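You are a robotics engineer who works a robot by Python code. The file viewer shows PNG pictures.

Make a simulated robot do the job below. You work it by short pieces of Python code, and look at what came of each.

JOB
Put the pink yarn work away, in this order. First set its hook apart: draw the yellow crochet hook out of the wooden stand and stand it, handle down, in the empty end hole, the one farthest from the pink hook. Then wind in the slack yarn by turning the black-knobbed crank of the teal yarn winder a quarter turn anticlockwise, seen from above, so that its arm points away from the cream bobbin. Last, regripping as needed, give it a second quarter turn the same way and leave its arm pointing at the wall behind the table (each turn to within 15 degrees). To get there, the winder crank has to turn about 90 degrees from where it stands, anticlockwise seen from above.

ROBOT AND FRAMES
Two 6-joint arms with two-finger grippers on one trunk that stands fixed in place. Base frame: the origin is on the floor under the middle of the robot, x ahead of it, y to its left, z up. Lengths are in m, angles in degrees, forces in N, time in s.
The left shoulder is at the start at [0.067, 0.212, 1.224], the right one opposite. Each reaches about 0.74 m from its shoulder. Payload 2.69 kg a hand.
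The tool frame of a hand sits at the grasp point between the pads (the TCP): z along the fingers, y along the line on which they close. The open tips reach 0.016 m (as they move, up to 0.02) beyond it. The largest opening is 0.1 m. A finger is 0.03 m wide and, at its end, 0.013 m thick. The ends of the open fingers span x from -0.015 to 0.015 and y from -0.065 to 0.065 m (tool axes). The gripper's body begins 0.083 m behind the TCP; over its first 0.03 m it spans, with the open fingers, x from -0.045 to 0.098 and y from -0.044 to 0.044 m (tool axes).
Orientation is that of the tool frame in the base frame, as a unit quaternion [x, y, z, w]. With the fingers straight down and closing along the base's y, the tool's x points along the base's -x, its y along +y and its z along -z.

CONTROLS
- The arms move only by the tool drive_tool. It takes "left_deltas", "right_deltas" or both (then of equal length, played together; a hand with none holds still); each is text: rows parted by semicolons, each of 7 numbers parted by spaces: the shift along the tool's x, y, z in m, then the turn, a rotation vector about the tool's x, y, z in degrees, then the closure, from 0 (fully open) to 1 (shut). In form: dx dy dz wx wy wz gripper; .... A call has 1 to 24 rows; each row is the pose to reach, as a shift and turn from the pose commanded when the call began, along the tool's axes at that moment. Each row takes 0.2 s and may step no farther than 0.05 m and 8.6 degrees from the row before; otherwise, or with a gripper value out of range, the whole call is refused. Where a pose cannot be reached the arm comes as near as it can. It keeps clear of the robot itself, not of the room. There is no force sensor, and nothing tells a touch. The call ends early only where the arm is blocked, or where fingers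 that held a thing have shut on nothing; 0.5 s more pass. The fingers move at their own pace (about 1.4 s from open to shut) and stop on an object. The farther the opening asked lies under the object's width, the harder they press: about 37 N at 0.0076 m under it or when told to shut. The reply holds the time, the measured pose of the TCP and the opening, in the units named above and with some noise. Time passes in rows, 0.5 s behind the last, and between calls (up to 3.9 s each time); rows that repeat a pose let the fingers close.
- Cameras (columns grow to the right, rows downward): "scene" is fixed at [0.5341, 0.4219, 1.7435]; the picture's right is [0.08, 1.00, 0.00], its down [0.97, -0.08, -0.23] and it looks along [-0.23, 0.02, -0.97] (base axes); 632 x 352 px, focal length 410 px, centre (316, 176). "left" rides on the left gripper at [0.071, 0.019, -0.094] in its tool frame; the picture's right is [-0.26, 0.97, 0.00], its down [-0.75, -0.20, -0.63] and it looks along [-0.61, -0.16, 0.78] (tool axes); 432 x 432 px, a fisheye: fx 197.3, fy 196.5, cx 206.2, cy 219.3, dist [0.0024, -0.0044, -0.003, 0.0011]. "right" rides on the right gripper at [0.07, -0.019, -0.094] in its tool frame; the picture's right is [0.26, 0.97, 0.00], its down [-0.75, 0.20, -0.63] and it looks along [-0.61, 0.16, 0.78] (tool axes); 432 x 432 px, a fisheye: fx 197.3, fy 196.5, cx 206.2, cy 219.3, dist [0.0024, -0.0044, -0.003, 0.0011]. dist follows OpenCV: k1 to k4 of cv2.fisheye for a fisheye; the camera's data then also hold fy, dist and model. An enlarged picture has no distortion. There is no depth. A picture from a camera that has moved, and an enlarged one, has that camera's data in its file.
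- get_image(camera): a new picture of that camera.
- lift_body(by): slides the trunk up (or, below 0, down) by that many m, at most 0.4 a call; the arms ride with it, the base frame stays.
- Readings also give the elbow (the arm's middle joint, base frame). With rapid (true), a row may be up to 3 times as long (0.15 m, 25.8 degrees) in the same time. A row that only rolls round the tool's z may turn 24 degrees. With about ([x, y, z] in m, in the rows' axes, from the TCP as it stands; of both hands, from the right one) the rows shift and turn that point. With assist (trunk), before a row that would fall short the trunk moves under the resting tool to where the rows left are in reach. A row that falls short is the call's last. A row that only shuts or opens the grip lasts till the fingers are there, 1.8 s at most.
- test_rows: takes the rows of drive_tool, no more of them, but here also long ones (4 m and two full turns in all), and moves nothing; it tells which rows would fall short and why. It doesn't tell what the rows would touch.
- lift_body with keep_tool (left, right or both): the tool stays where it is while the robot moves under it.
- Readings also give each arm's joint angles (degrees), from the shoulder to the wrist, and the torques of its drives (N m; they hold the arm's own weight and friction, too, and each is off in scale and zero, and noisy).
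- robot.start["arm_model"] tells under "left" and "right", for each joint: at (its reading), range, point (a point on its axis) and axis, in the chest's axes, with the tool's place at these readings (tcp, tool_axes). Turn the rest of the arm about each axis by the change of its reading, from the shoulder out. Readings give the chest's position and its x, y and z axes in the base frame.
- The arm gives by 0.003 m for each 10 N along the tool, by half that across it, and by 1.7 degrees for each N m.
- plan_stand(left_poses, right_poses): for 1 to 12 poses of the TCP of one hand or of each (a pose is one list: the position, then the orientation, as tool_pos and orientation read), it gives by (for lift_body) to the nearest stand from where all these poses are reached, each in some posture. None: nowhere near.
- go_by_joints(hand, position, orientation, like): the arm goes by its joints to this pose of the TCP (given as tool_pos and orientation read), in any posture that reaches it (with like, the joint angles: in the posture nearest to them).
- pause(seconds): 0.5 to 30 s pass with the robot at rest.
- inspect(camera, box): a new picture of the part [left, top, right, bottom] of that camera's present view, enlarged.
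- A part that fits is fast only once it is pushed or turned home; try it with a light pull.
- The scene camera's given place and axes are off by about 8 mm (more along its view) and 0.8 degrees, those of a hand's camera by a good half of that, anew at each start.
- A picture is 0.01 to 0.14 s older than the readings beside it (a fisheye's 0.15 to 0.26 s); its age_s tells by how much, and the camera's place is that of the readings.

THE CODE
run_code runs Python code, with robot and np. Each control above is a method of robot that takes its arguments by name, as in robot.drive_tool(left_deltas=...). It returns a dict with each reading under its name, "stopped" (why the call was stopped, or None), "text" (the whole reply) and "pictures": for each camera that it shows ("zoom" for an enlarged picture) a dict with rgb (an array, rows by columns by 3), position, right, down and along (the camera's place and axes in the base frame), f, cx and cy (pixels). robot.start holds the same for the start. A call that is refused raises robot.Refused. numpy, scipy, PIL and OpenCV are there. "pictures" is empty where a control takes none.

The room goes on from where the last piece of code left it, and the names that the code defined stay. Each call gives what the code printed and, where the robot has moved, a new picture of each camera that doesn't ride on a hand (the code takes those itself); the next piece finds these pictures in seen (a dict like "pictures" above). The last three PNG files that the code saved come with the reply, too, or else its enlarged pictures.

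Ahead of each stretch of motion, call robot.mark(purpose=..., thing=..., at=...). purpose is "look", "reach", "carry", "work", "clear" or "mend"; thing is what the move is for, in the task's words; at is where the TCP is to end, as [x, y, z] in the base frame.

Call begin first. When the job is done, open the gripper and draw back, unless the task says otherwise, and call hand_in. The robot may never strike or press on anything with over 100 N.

Request:
begin()

```text
The code runs in /workdir/runs/start0.
clock: 0.0
left_tool_pos: [0.2337, 0.6994, 0.9925]
left_orientation: [0.001, 1.0, 0.001, 0.002]
left_width: 0.0998
left_joint angles: [-8.6, 90.6, 0.0, 60.1, 94.8, -83.1, -32.7]
left_joint torques: [3.29, 13.59, -0.17, -0.43, -0.86, -0.05, 0.03]
left_elbow: [0.0833, 0.5004, 1.2233]
right_tool_pos: [0.513, 0.0763, 1.0912]
right_orientation: [0.0, 1.0, 0.001, -0.001]
right_width: 0.0998
right_joint angles: [87.3, -7.7, 0.0, 35.8, -163.9, 115.2, -147.3]
right_joint torques: [12.97, 5.85, -0.89, 4.71, 0.74, -0.12, -0.03]
right_elbow: [0.3524, -0.0877, 1.2191]
trunk travel left (down, up): [-0.781, 0.159]
chest position: [-0.002, 0.0002, 1.2227]
chest axes: [[1.0, 0.0004, -0.0001], [-0.0004, 1.0, -0.0003], [0.0001, 0.0003, 1.0]]
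at 0 s; pictures: scene
```

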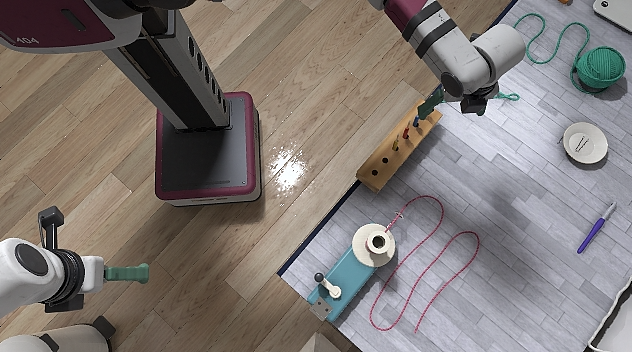

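```python
import json
from PIL import Image
print(robot.start.keys())
print(robot.start['arm_model'])
print(robot.start['text'])
def save(p,name,scale=1):
    im=Image.fromarray(p['rgb'])
    if scale!=1: im=im.resize((int(im.width*scale),int(im.height*scale)),Image.LANCZOS)
    im.save(name)
sc=robot.start['pictures']['scene']
print({k:v for k,v in sc.items() if k!='rgb'})
save(sc,'scene.png',2.5)
L0=robot.get_image(camera='left')['pictures']['left']
R0=robot.get_image(camera='right')['pictures']['right']
print({k:v for k,v in L0.items() if k!='rgb'})
print({k:v for k,v in R0.items() if k!='rgb'})
save(L0,'l.png',2);save(R0,'r.png',2)
```

```text
dict_keys(['stopped', 'text', 'clock', 'left_tool_pos', 'left_orientation', 'left_width', 'left_joint angles', 'left_joint torques', 'left_elbow', 'right_tool_pos', 'right_orientation', 'right_width', 'right_joint angles', 'right_joint torques', 'right_elbow', 'trunk travel left (down, up)', 'chest position', 'chest axes', 'pictures', 'arm_model'])
{'left': {'at': [-8.6, 90.61, 0.0, 60.14, 94.78, -83.13, -32.66], 'range': [[-66.0, 170.0], [-23.0, 147.0], [0.0, 0.0], [2.0, 144.0], [-164.0, 164.0], [-115.0, 115.0], [-172.0, 172.0]], 'point': [[0.0698, 0.1476, 0.0001], [0.067, 0.2118, 0.0003], [0.0633, 0.298, 0.0015], [0.0819, 0.5004, 0.0004], [0.1303, 0.564, -0.0061], [0.2335, 0.6976, -0.0248], [0.2336, 0.6977, -0.0798]], 'axis': [[0.0, -0.9553, -0.2958], [0.9888, 0.0442, -0.1427], [0.0, 0.0, 0.0], [-0.1431, 0.0077, -0.9897], [-0.8362, -0.5358, 0.1168], [0.5394, -0.842, -0.0003], [-0.0022, -0.0018, 1.0]], 'slides': [False, False, False, False, False, False, False], 'tcp': [0.2339, 0.698, -0.2298], 'tool_axes': [[-1.0, 0.0002, -0.0022], [0.0002, 1.0, 0.0018], [0.0022, 0.0018, -1.0]]}, 'right': {'at': [87.34, -7.68, 0.0, 35.78, -163.87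, 115.16, -147.3], 'range': [[-66.0, 170.0], [-23.0, 147.0], [0.0, 0.0], [2.0, 144.0], [-164.0, 164.0], [-115.0, 115.0], [-172.0, 172.0]], 'point': [[0.0698, -0.1484, 0.0], [0.0888, -0.2073, 0.0173], [0.167, -0.1737, 0.0031], [0.3508, -0.0871, -0.0037], [0.4217, -0.0507, 0.0043], [0.513, 0.0753, 0.0724], [0.5129, 0.0754, 0.0174]], 'axis': [[0.0, -0.9554, 0.2952], [-0.0463, -0.2949, -0.9544], [0.0, 0.0, 0.0], [0.4201, -0.8726, 0.2492], [0.7624, 0.4883, 0.4247], [-0.5403, 0.8415, 0.0024], [-0.0018, 0.0017, -1.0]], 'slides': [False, False, False, False, False, False, False], 'tcp': [0.5126, 0.0757, -0.1326], 'tool_axes': [[-1.0, 0.0, 0.0018], [0.0, 1.0, 0.0017], [-0.0018, 0.0017, -1.0]]}}
clock: 0.0
left_tool_pos: [0.2337, 0.6994, 0.9925]
left_orientation: [0.001, 1.0, 0.001, 0.002]
left_width: 0.0998
left_joint angles: [-8.6, 90.6, 0.0, 60.1, 94.8, -83.1, -32.7]
left_joint torques: [3.29, 13.59, -0.17, -0.43, -0.86, -0.05, 0.03]
left_elbow: [0.0833, 0.5004, 1.2233]
right_tool_pos: [0.513, 0.0763, 1.0912]
right_orientation: [0.0, 1.0, 0.001, -0.001]
right_width: 0.0998
right_joint angles: [87.3, -7.7, 0.0, 35.8, -163.9, 115.2, -147.3]
right_joint torques: [12.97, 5.85, -0.89, 4.71, 0.74, -0.12, -0.03]
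right_elbow: [0.3524, -0.0877, 1.2191]
trunk travel left (down, up): [-0.781, 0.159]
chest position: [-0.002, 0.0002, 1.2227]
chest axes: [[1.0, 0.0004, -0.0001], [-0.0004, 1.0, -0.0003], [0.0001, 0.0003, 1.0]]
{'position': array([0.5341, 0.4219, 1.7435]), 'right': array([0.0789, 0.9969, 0.    ]), 'down': array([ 0.9698, -0.0767, -0.2317]), 'along': array([-0.231 ,  0.0183, -0.9728]), 'f': 409.5, 'cx': 316.0, 'cy': 176.0, 'age_s': 0.104}
{'position': array([0.164 , 0.7178, 1.0872]), 'right': array([0.2562, 0.9666, 0.002 ]), 'down': array([ 0.7503, -0.2002,  0.63  ]), 'along': array([ 0.6093, -0.16  , -0.7766]), 'f': 197.3, 'cx': 206.2, 'cy': 219.3, 'fy': 196.5, 'dist': array([ 0.0024, -0.0044, -0.003 ,  0.0011]), 'model': 'fisheye', 'age_s': 0.241}
{'position': array([0.4427, 0.0578, 1.1842]), 'right': array([-0.2574,  0.9663,  0.0014]), 'down': array([0.7517, 0.1994, 0.6287]), 'along': array([ 0.6072,  0.1629, -0.7776]), 'f': 197.3, 'cx': 206.2, 'cy': 219.3, 'fy': 196.5, 'dist': array([ 0.0024, -0.0044, -0.003 ,  0.0011]), 'model': 'fisheye', 'age_s': 0.237}
at 0 s; pictures: scene.png, l.png, r.png
```

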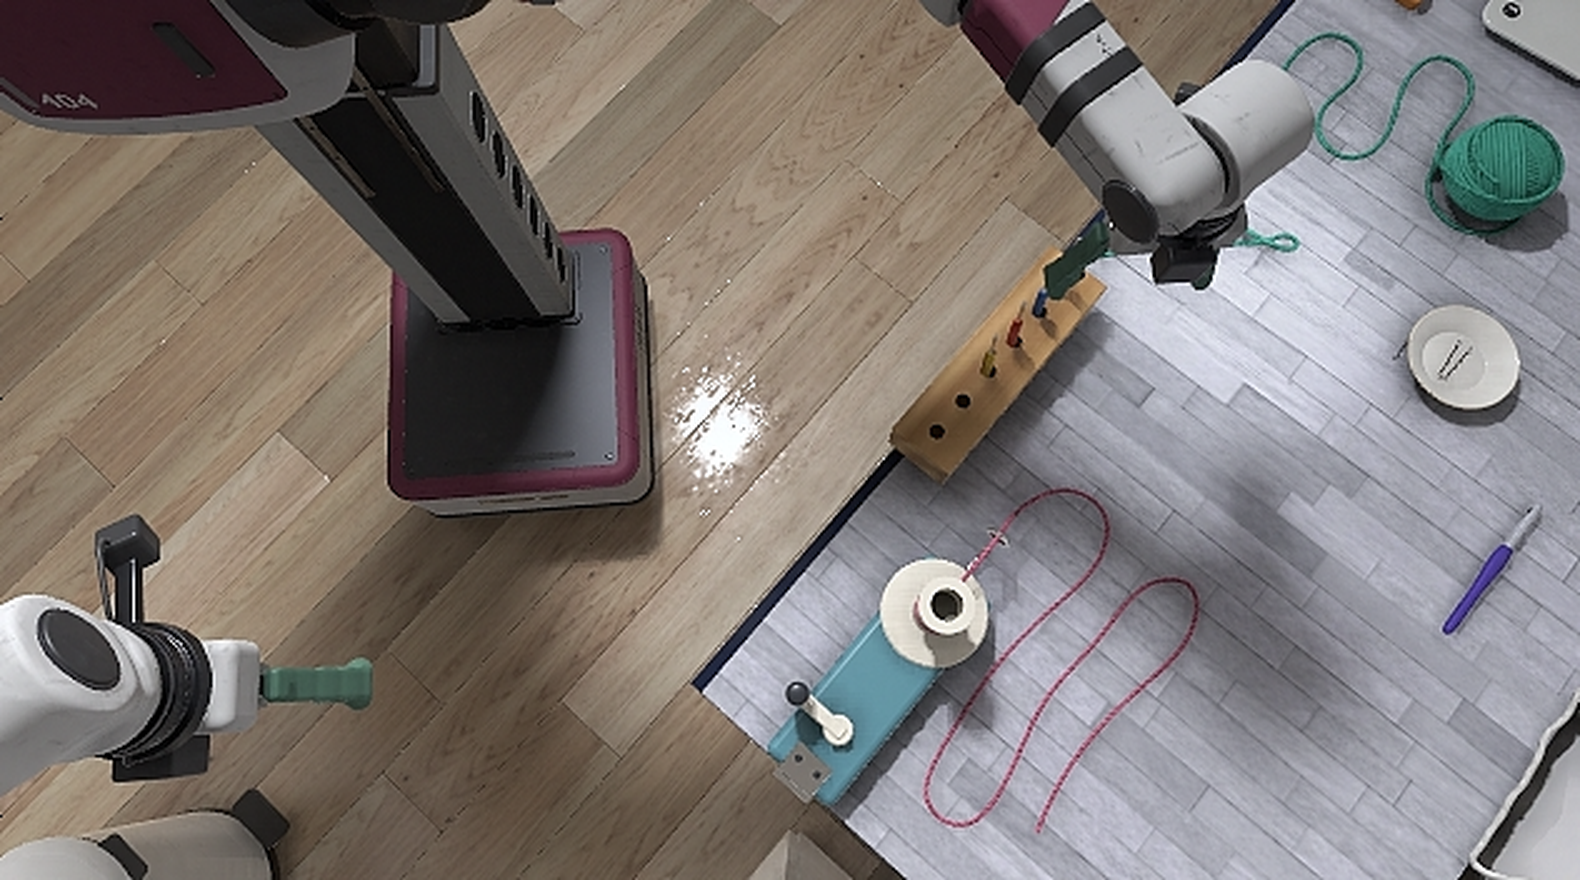

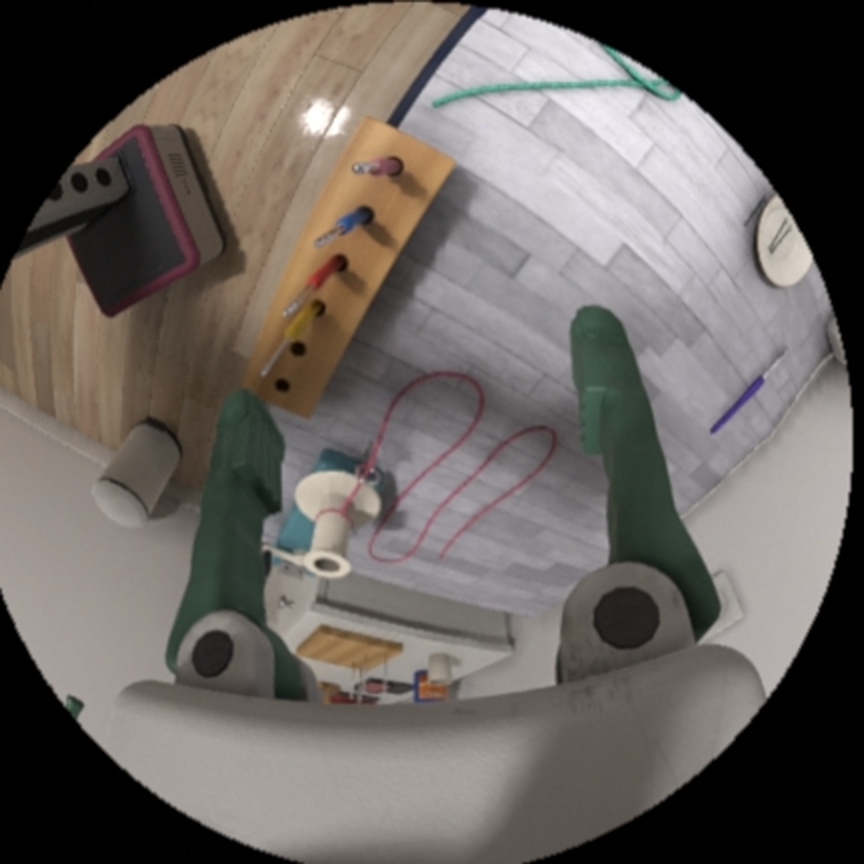

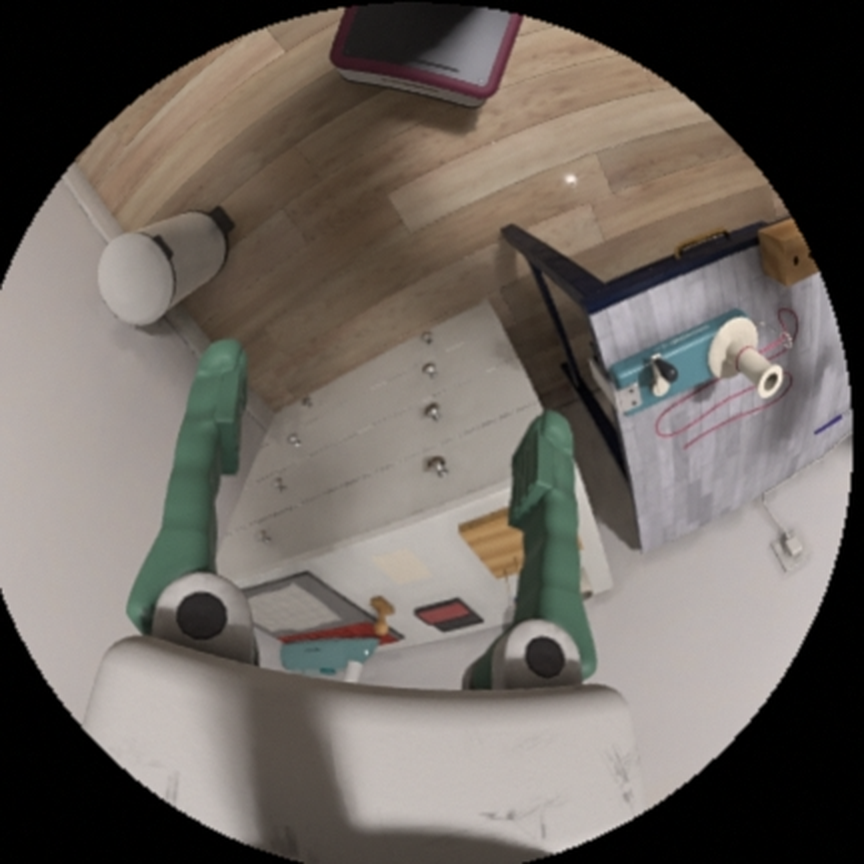

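```python
def zoom(cam,box,name=None):
    r=robot.inspect(camera=cam,box=box)
    p=r['pictures']['zoom']
    if name: save(p,name)
    return p
def info(p): print({k:(np.round(v,4).tolist() if isinstance(v,np.ndarray) else v) for k,v in p.items() if k!='rgb'}, p['rgb'].shape)
zs1=zoom('scene',[345,85,455,195],'zs1.png');info(zs1)
zs2=zoom('scene',[295,215,415,335],'zs2.png');info(zs2)
zl1=zoom('left',[100,50,260,210],'zl1.png');info(zl1)
```

```text
{'position': [0.5341, 0.4219, 1.7435], 'right': [0.0789, 0.9969, 0.0], 'down': [0.9698, -0.0767, -0.2317], 'along': [-0.231, 0.0183, -0.9728], 'f': 1310.5, 'cx': 47.2, 'cy': 291.2, 'age_s': 0.104} (352, 632, 3)
{'position': [0.5341, 0.4219, 1.7435], 'right': [0.0789, 0.9969, 0.0], 'down': [0.9698, -0.0767, -0.2317], 'along': [-0.231, 0.0183, -0.9728], 'f': 1201.3, 'cx': 201.6, 'cy': -114.4, 'age_s': 0.104} (352, 632, 3)
{'position': [0.164, 0.7178, 1.0872], 'right': [0.2562, 0.9666, 0.002], 'down': [0.7503, -0.2002, 0.63], 'along': [0.6093, -0.16, -0.7766], 'f': 323.7, 'cx': 293.3, 'cy': 447.2, 'age_s': 0.241} (432, 432, 3)
at 0 s; pictures: zs1.png, zs2.png, zl1.png
```

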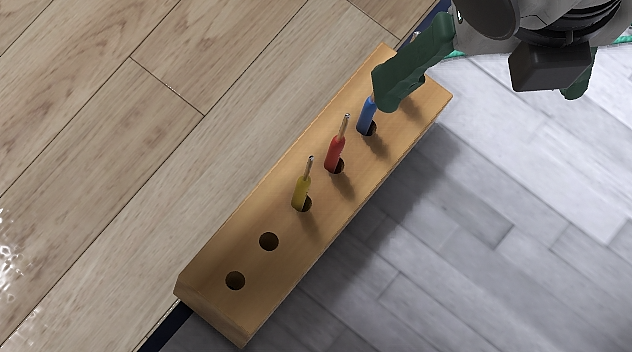

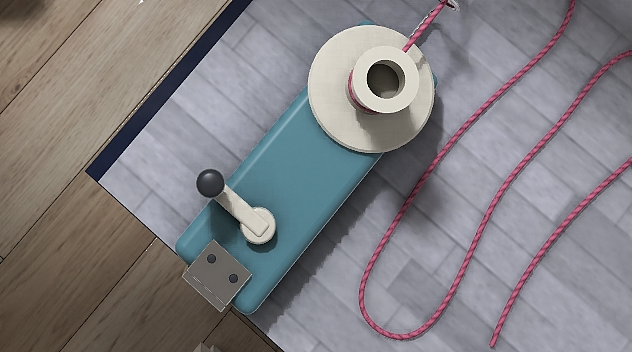

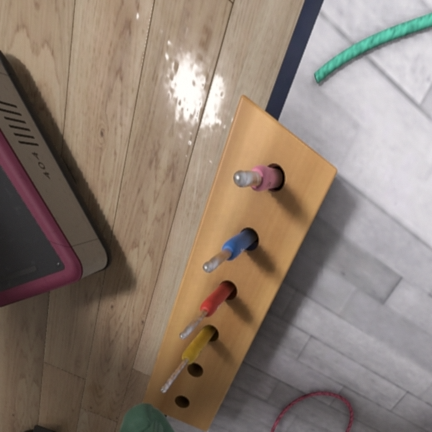

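```python
import cv2
from scipy.spatial.transform import Rotation as Rot
np.set_printoptions(precision=4,suppress=True,linewidth=150)
def ray(p,u,v):
    if p.get('model')=='fisheye':
        x=(u-p['cx'])/p['f']; y=(v-p['cy'])/p['fy']
        td=np.hypot(x,y); th=td; k=p['dist']
        for _ in range(20):
            f=th*(1+k[0]*th**2+k[1]*th**4+k[2]*th**6+k[3]*th**8)-td
            df=1+3*k[0]*th**2+5*k[1]*th**4+7*k[2]*th**6+9*k[3]*th**8
            th-=f/df
        s=np.sin(th)/max(td,1e-9)
        d=x*s*p['right']+y*s*p['down']+np.cos(th)*p['along']
    else:
        d=(u-p['cx'])/p['f']*p['right']+(v-p['cy'])/p.get('fy',p['f'])*p['down']+p['along']
    return np.array(p['position']),d/np.linalg.norm(d)
def proj(p,X):
    d=np.array(X)-p['position']
    A=np.array([p['right'],p['down'],p['along']])
    x,y,z=np.linalg.solve(A.T,d)
    if p.get('model')=='fisheye':
        r=np.hypot(x,y); th=np.arctan2(r,z);k=p['dist']
        td=th*(1+k[0]*th**2+k[1]*th**4+k[2]*th**6+k[3]*th**8)
        return np.array([p['cx']+p['f']*td*x/r,p['cy']+p['fy']*td*y/r])
    return np.array([p['cx']+p['f']*x/z,p['cy']+p.get('fy',p['f'])*y/z])
def tri(rays):
    A=np.zeros((3,3));b=np.zeros(3)
    for o,d in rays:
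        M=np.eye(3)-np.outer(d,d);A+=M;b+=M@o
    X=np.linalg.solve(A,b)
    return X,[float(np.round(np.linalg.norm(np.cross(X-o,d)),4)) for o,d in rays]
def atz(r,z):
    o,d=r; return o+d*(z-o[2])/d[2]
zs1=zoom('scene',[350,105,455,185]);info(zs1);save(zs1,'a.png',2)
zl1=zoom('left',[110,110,200,210]);info(zl1);save(zl1,'b.png',2)
zr1=zoom('right',[285,100,425,240]);info(zr1);save(zr1,'c.png',2)
```

```text
{'position': [0.5341, 0.4219, 1.7435], 'right': [0.0789, 0.9969, 0.0], 'down': [0.9698, -0.0767, -0.2317], 'along': [-0.231, 0.0183, -0.9728], 'f': 1801.9, 'cx': -64.6, 'cy': 312.4, 'age_s': 0.104} (352, 632, 3)
{'position': [0.164, 0.7178, 1.0872], 'right': [0.2562, 0.9666, 0.002], 'down': [0.7503, -0.2002, 0.63], 'along': [0.6093, -0.16, -0.7766], 'f': 676.3, 'cx': 430.0, 'cy': 464.0, 'age_s': 0.241} (432, 432, 3)
{'position': [0.4427, 0.0578, 1.1842], 'right': [-0.2574, 0.9663, 0.0014], 'down': [0.7517, 0.1994, 0.6287], 'along': [0.6072, 0.1629, -0.7776], 'f': 100.7, 'cx': 215.8, 'cy': 215.8, 'age_s': 0.237} (432, 432, 3)
at 0 s; pictures: a.png, b.png, c.png
```

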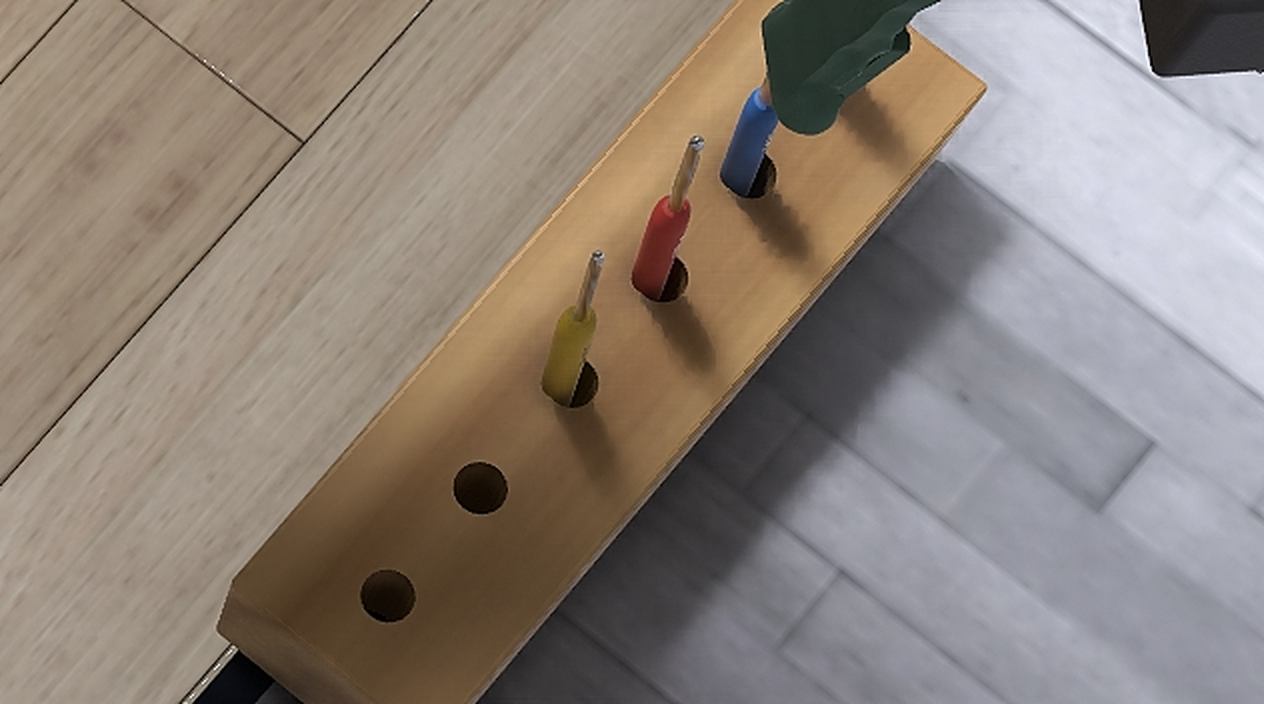

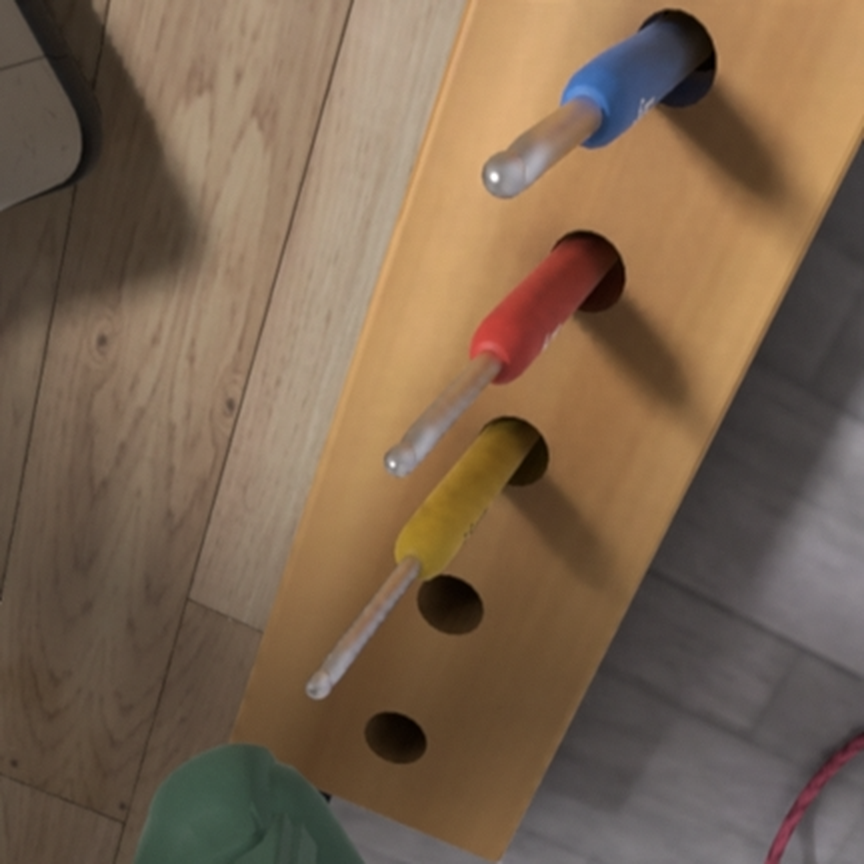

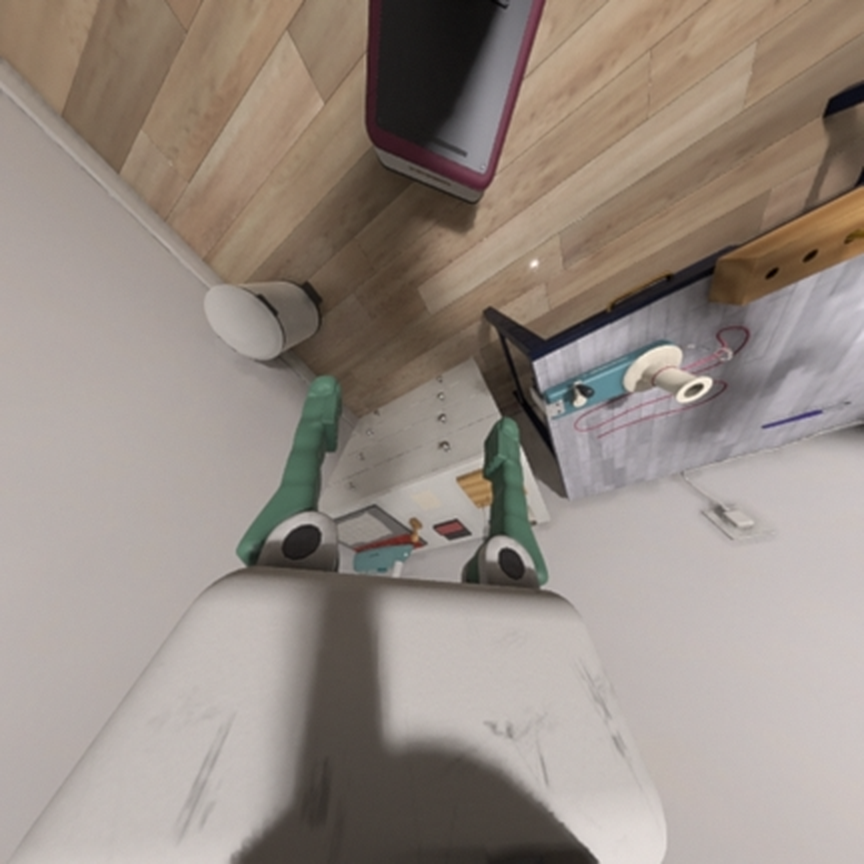

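```python
def r2(p,u,v,s=2): return ray(p,(u+0.5)/s-0.5,(v+0.5)/s-0.5)
pairs={'h6':((387.5,596),(395.5,737)),'h5':((480.5,488),(450.5,604.5)),'h4':((571,382),(514,451)),'h3':((661,277),(588,271)),'h2':((750,173),(677,58)),
'ytip':((598,256),(317,688)),'ysh':((581,315),(411,565)),'rtip':((697,142),(398,462)),'rsh':((677,205),(488,365)),'c':((232,581),(229,752))}
P={}
for k,(a,b) in pairs.items():
    X,e=tri([r2(zs1,*a),r2(zl1,*b)]);P[k]=X;print(k,X,e)
zr1=zoom('right',[295,145,405,220]);info(zr1);save(zr1,'c.png',2)
zs2=zoom('scene',[298,255,368,328]);info(zs2);save(zs2,'a.png',2)
zl2=zoom('left',[120,215,205,300]);info(zl2);save(zl2,'b.png',2)
```

```text
h6 [0.3068 0.5721 0.8022] [0.0093, 0.0093]
h5 [0.2786 0.6004 0.8022] [0.0096, 0.0096]
h4 [0.2504 0.6286 0.8015] [0.0098, 0.0098]
h3 [0.222  0.657  0.8009] [0.0101, 0.0101]
h2 [0.1934 0.6857 0.8   ] [0.0102, 0.0102]
ytip [0.2482 0.6174 0.9017] [0.0091, 0.0091]
ysh [0.249  0.6211 0.8576] [0.0097, 0.0097]
rtip [0.22   0.6457 0.9012] [0.0095, 0.0095]
rsh [0.221  0.6494 0.8581] [0.01, 0.01]
c [0.2994 0.5314 0.8039] [0.009, 0.009]
{'position': [0.4427, 0.0578, 1.1842], 'right': [-0.2574, 0.9663, 0.0014], 'down': [0.7517, 0.1994, 0.6287], 'along': [0.6072, 0.1629, -0.7776], 'f': 337.5, 'cx': -163.2, 'cy': 326.5, 'age_s': 0.237} (432, 432, 3)
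{'position': [0.5341, 0.4219, 1.7435], 'right': [0.0789, 0.9969, 0.0], 'down': [0.9698, -0.0767, -0.2317], 'along': [-0.231, 0.0183, -0.9728], 'f': 1974.7, 'cx': 234.0, 'cy': -380.9, 'age_s': 0.104} (352, 632, 3)
{'position': [0.164, 0.7178, 1.0872], 'right': [0.2562, 0.9666, 0.002], 'down': [0.7503, -0.2002, 0.63], 'along': [0.6093, -0.16, -0.7766], 'f': 878.5, 'cx': 437.0, 'cy': 20.5, 'age_s': 0.241} (432, 432, 3)
at 0 s; pictures: c.png, a.png, b.png
```

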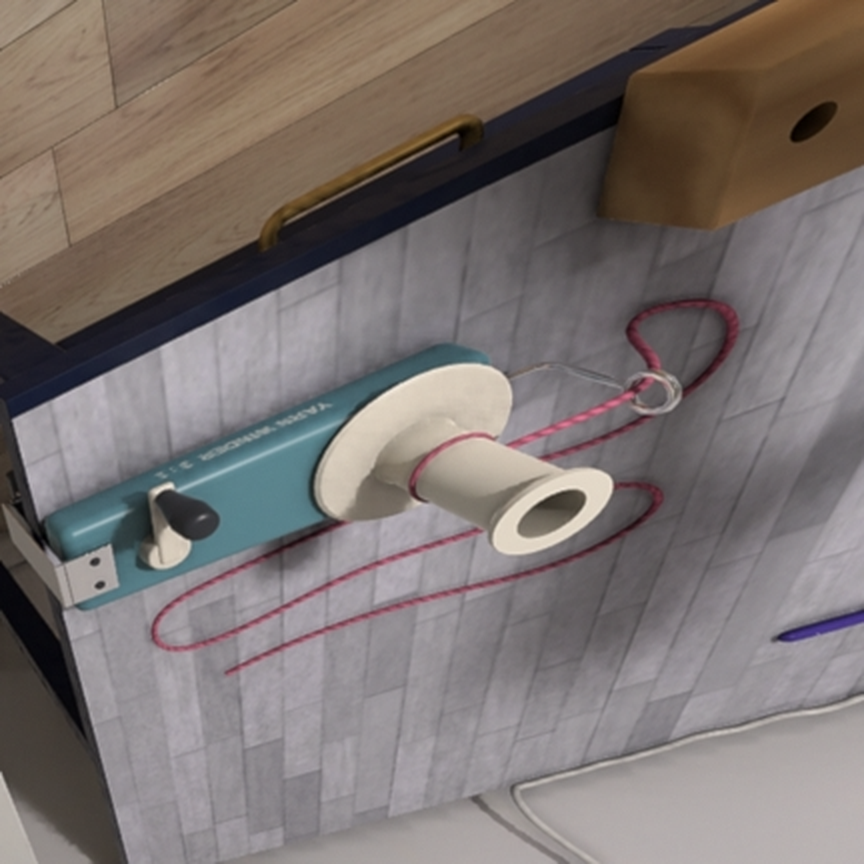

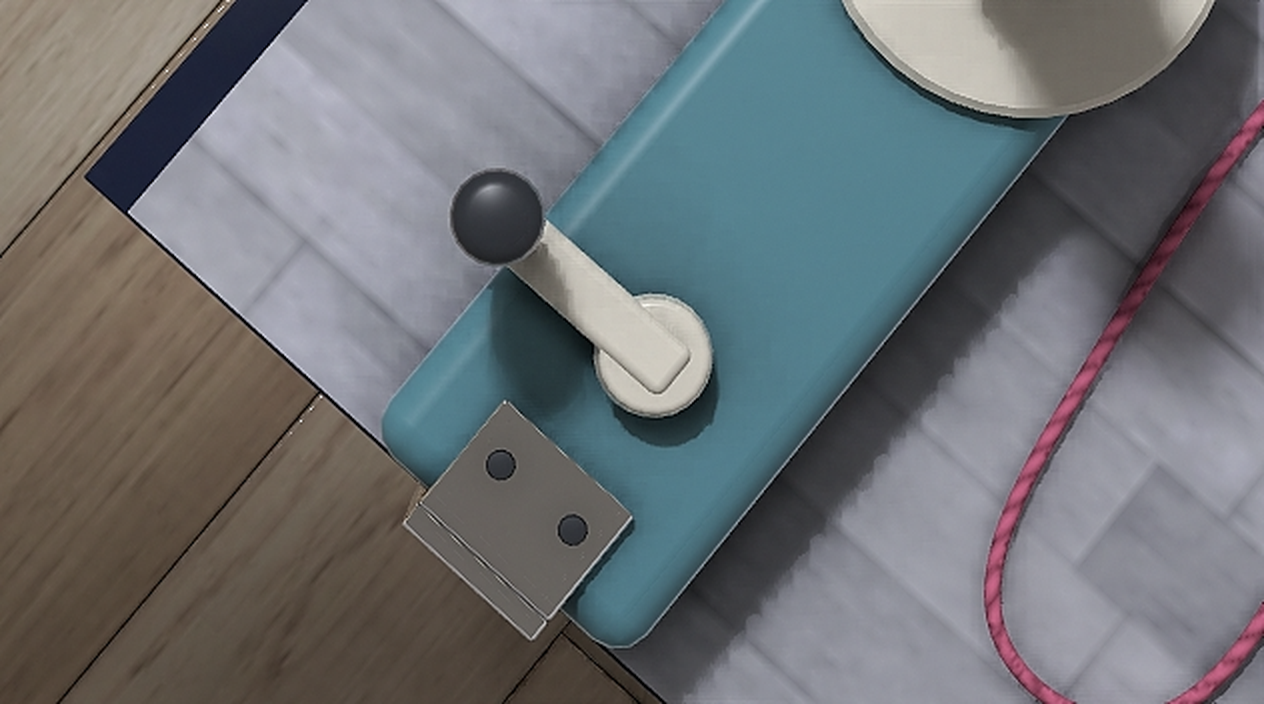

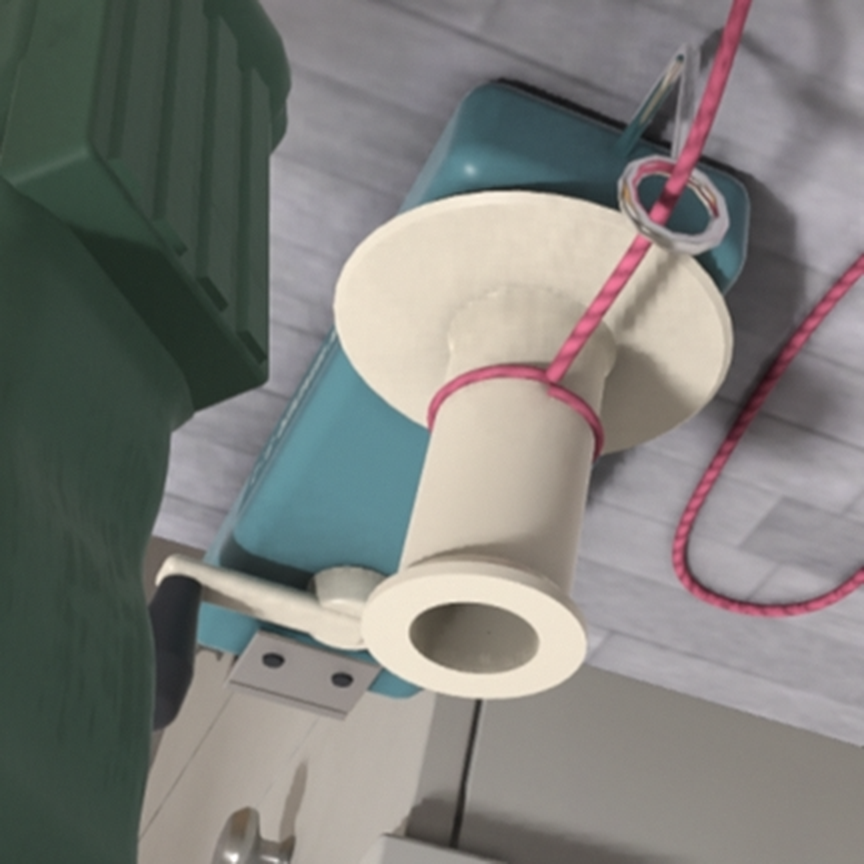

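```python
zs3=zoom('scene',[345,195,450,270]);info(zs3);save(zs3,'a.png',2)
zs4=zoom('scene',[400,50,540,130]);info(zs4);save(zs4,'b.png',2)
zs5=zoom('scene',[70,240,175,305]);info(zs5);save(zs5,'c.png',2)
```

```text
{'position': [0.5341, 0.4219, 1.7435], 'right': [0.0789, 0.9969, 0.0], 'down': [0.9698, -0.0767, -0.2317], 'along': [-0.231, 0.0183, -0.9728], 'f': 1922.0, 'cx': -66.5, 'cy': -89.2, 'age_s': 0.104} (352, 632, 3)
{'position': [0.5341, 0.4219, 1.7435], 'right': [0.0789, 0.9969, 0.0], 'down': [0.9698, -0.0767, -0.2317], 'along': [-0.231, 0.0183, -0.9728], 'f': 1801.9, 'cx': -361.6, 'cy': 554.4, 'age_s': 0.104} (352, 632, 3)
{'position': [0.5341, 0.4219, 1.7435], 'right': [0.0789, 0.9969, 0.0], 'down': [0.9698, -0.0767, -0.2317], 'along': [-0.231, 0.0183, -0.9728], 'f': 2217.7, 'cx': 1363.9, 'cy': -346.6, 'age_s': 0.104} (352, 632, 3)
at 0 s; pictures: a.png, b.png, c.png
```

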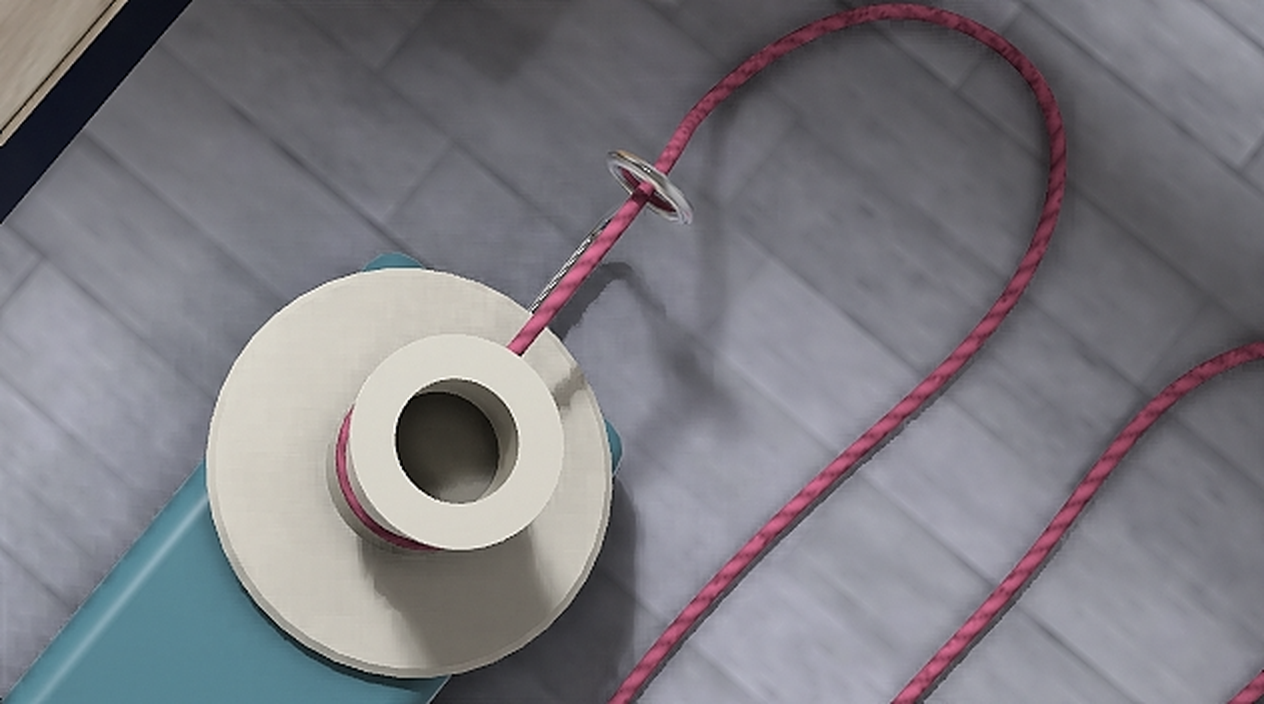

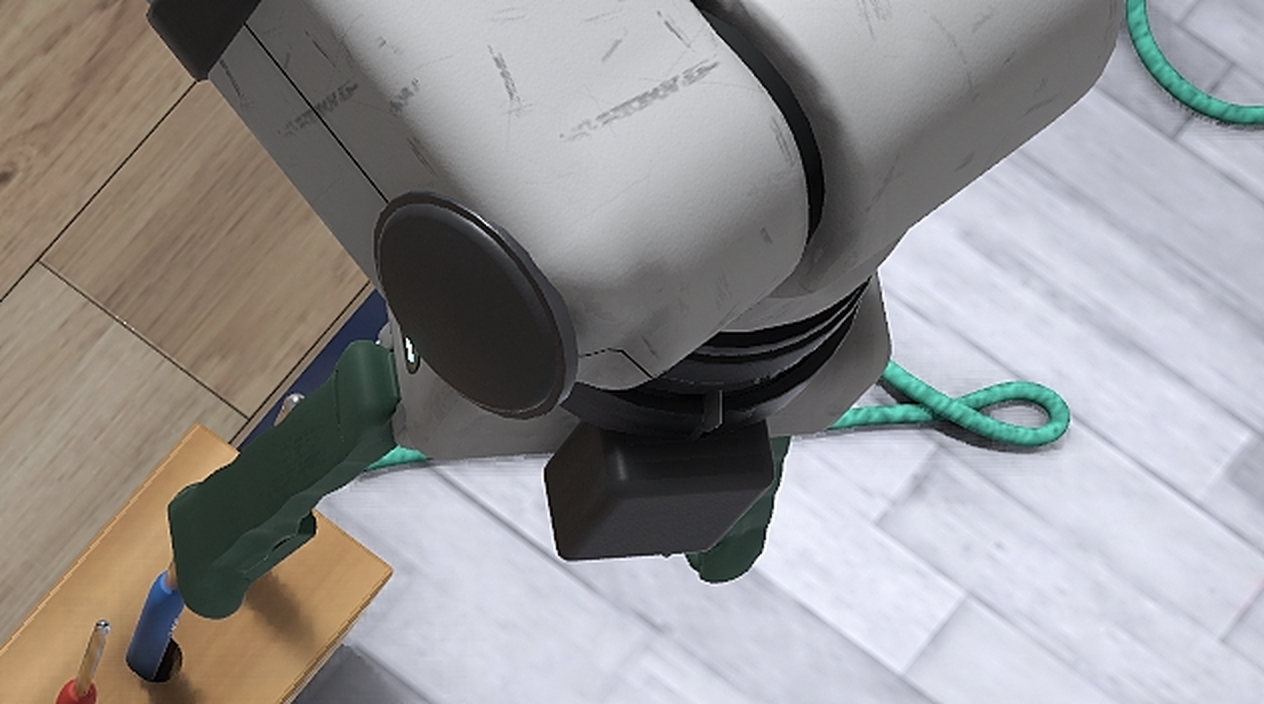

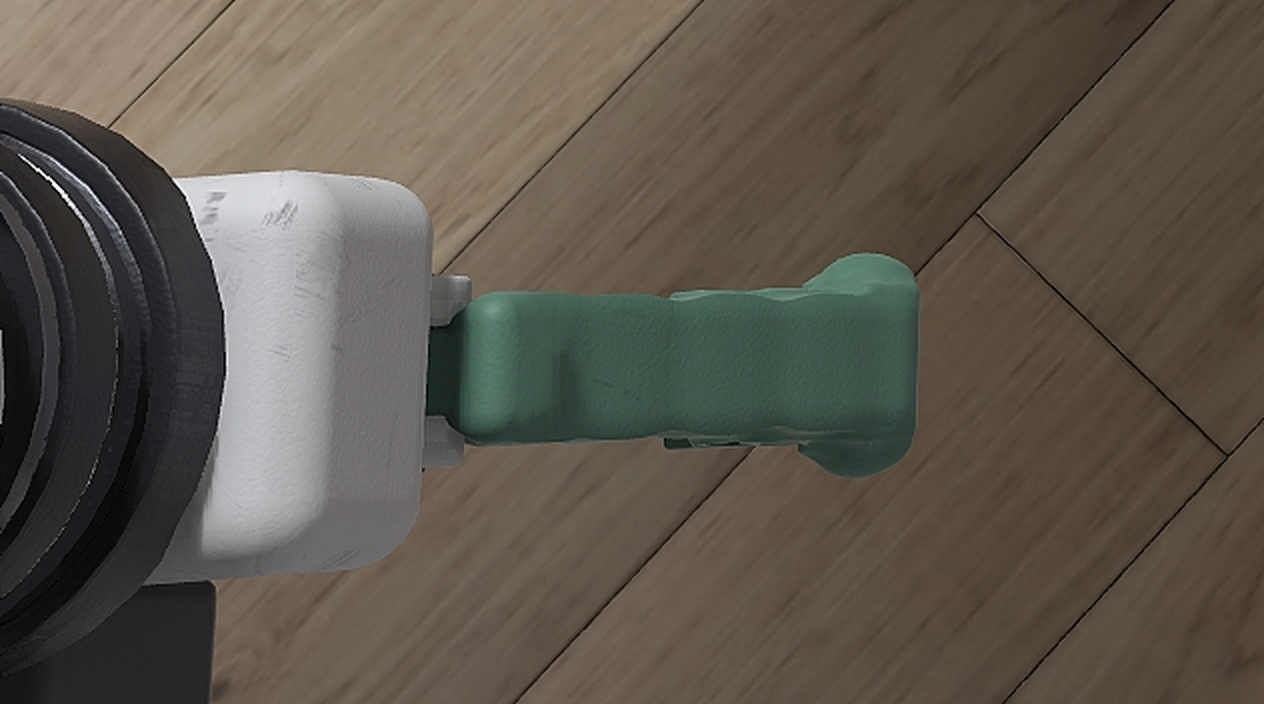

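```python
def pose(r,h='left'):
    return np.array(r[h+'_tool_pos']),Rot.from_quat(r[h+'_orientation'])
pl0,Rl0=pose(robot.start);pr0,Rr0=pose(robot.start,'right')
for t in [(-0.015,-0.057,0.005),(-0.015,0.057,0.005),(0,-0.057,0.016)]:
    print(t,proj(zs4,pl0+Rl0.apply(t))*2)
for t in [(-0.015,0.057,0.005),(0.015,0.057,0.005),(0,0.065,0.014)]:
    print(t,proj(zs5,pr0+Rr0.apply(t))*2)
zf1=zoom('left',[85,185,165,275]);info(zf1);save(zf1,'a.png',2)
zf2=zoom('left',[260,145,350,240]);info(zf2);save(zf2,'b.png',2)
zl3=zoom('left',[160,35,250,125]);info(zl3);save(zl3,'c.png',2)
r=robot.get_image(camera='left');print(r.keys());print(r['text'])
```

```text
(-0.015, -0.057, 0.005) [159.3937 578.2216]
(-0.015, 0.057, 0.005) [664.8318 541.1   ]
(0, -0.057, 0.016) [139.13   534.9072]
(-0.015, 0.057, 0.005) [716.2905 482.9592]
(0.015, 0.057, 0.005) [721.4721 269.4015]
(0, 0.065, 0.014) [801.1813 370.8586]
{'position': [0.164, 0.7178, 1.0872], 'right': [0.2562, 0.9666, 0.002], 'down': [0.7503, -0.2002, 0.63], 'along': [0.6093, -0.16, -0.7766], 'f': 800.9, 'cx': 592.7, 'cy': 162.6, 'age_s': 0.241} (432, 432, 3)
{'position': [0.164, 0.7178, 1.0872], 'right': [0.2562, 0.9666, 0.002], 'down': [0.7503, -0.2002, 0.63], 'along': [0.6093, -0.16, -0.7766], 'f': 640.5, 'cx': -179.9, 'cy': 333.0, 'age_s': 0.241} (432, 432, 3)
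{'position': [0.164, 0.7178, 1.0872], 'right': [0.2562, 0.9666, 0.002], 'down': [0.7503, -0.2002, 0.63], 'along': [0.6093, -0.16, -0.7766], 'f': 482.4, 'cx': 220.4, 'cy': 682.8, 'age_s': 0.241} (432, 432, 3)
dict_keys(['stopped', 'text', 'taken', 'pictures'])
taken
at 0 s; pictures: a.png, b.png, c.png
```

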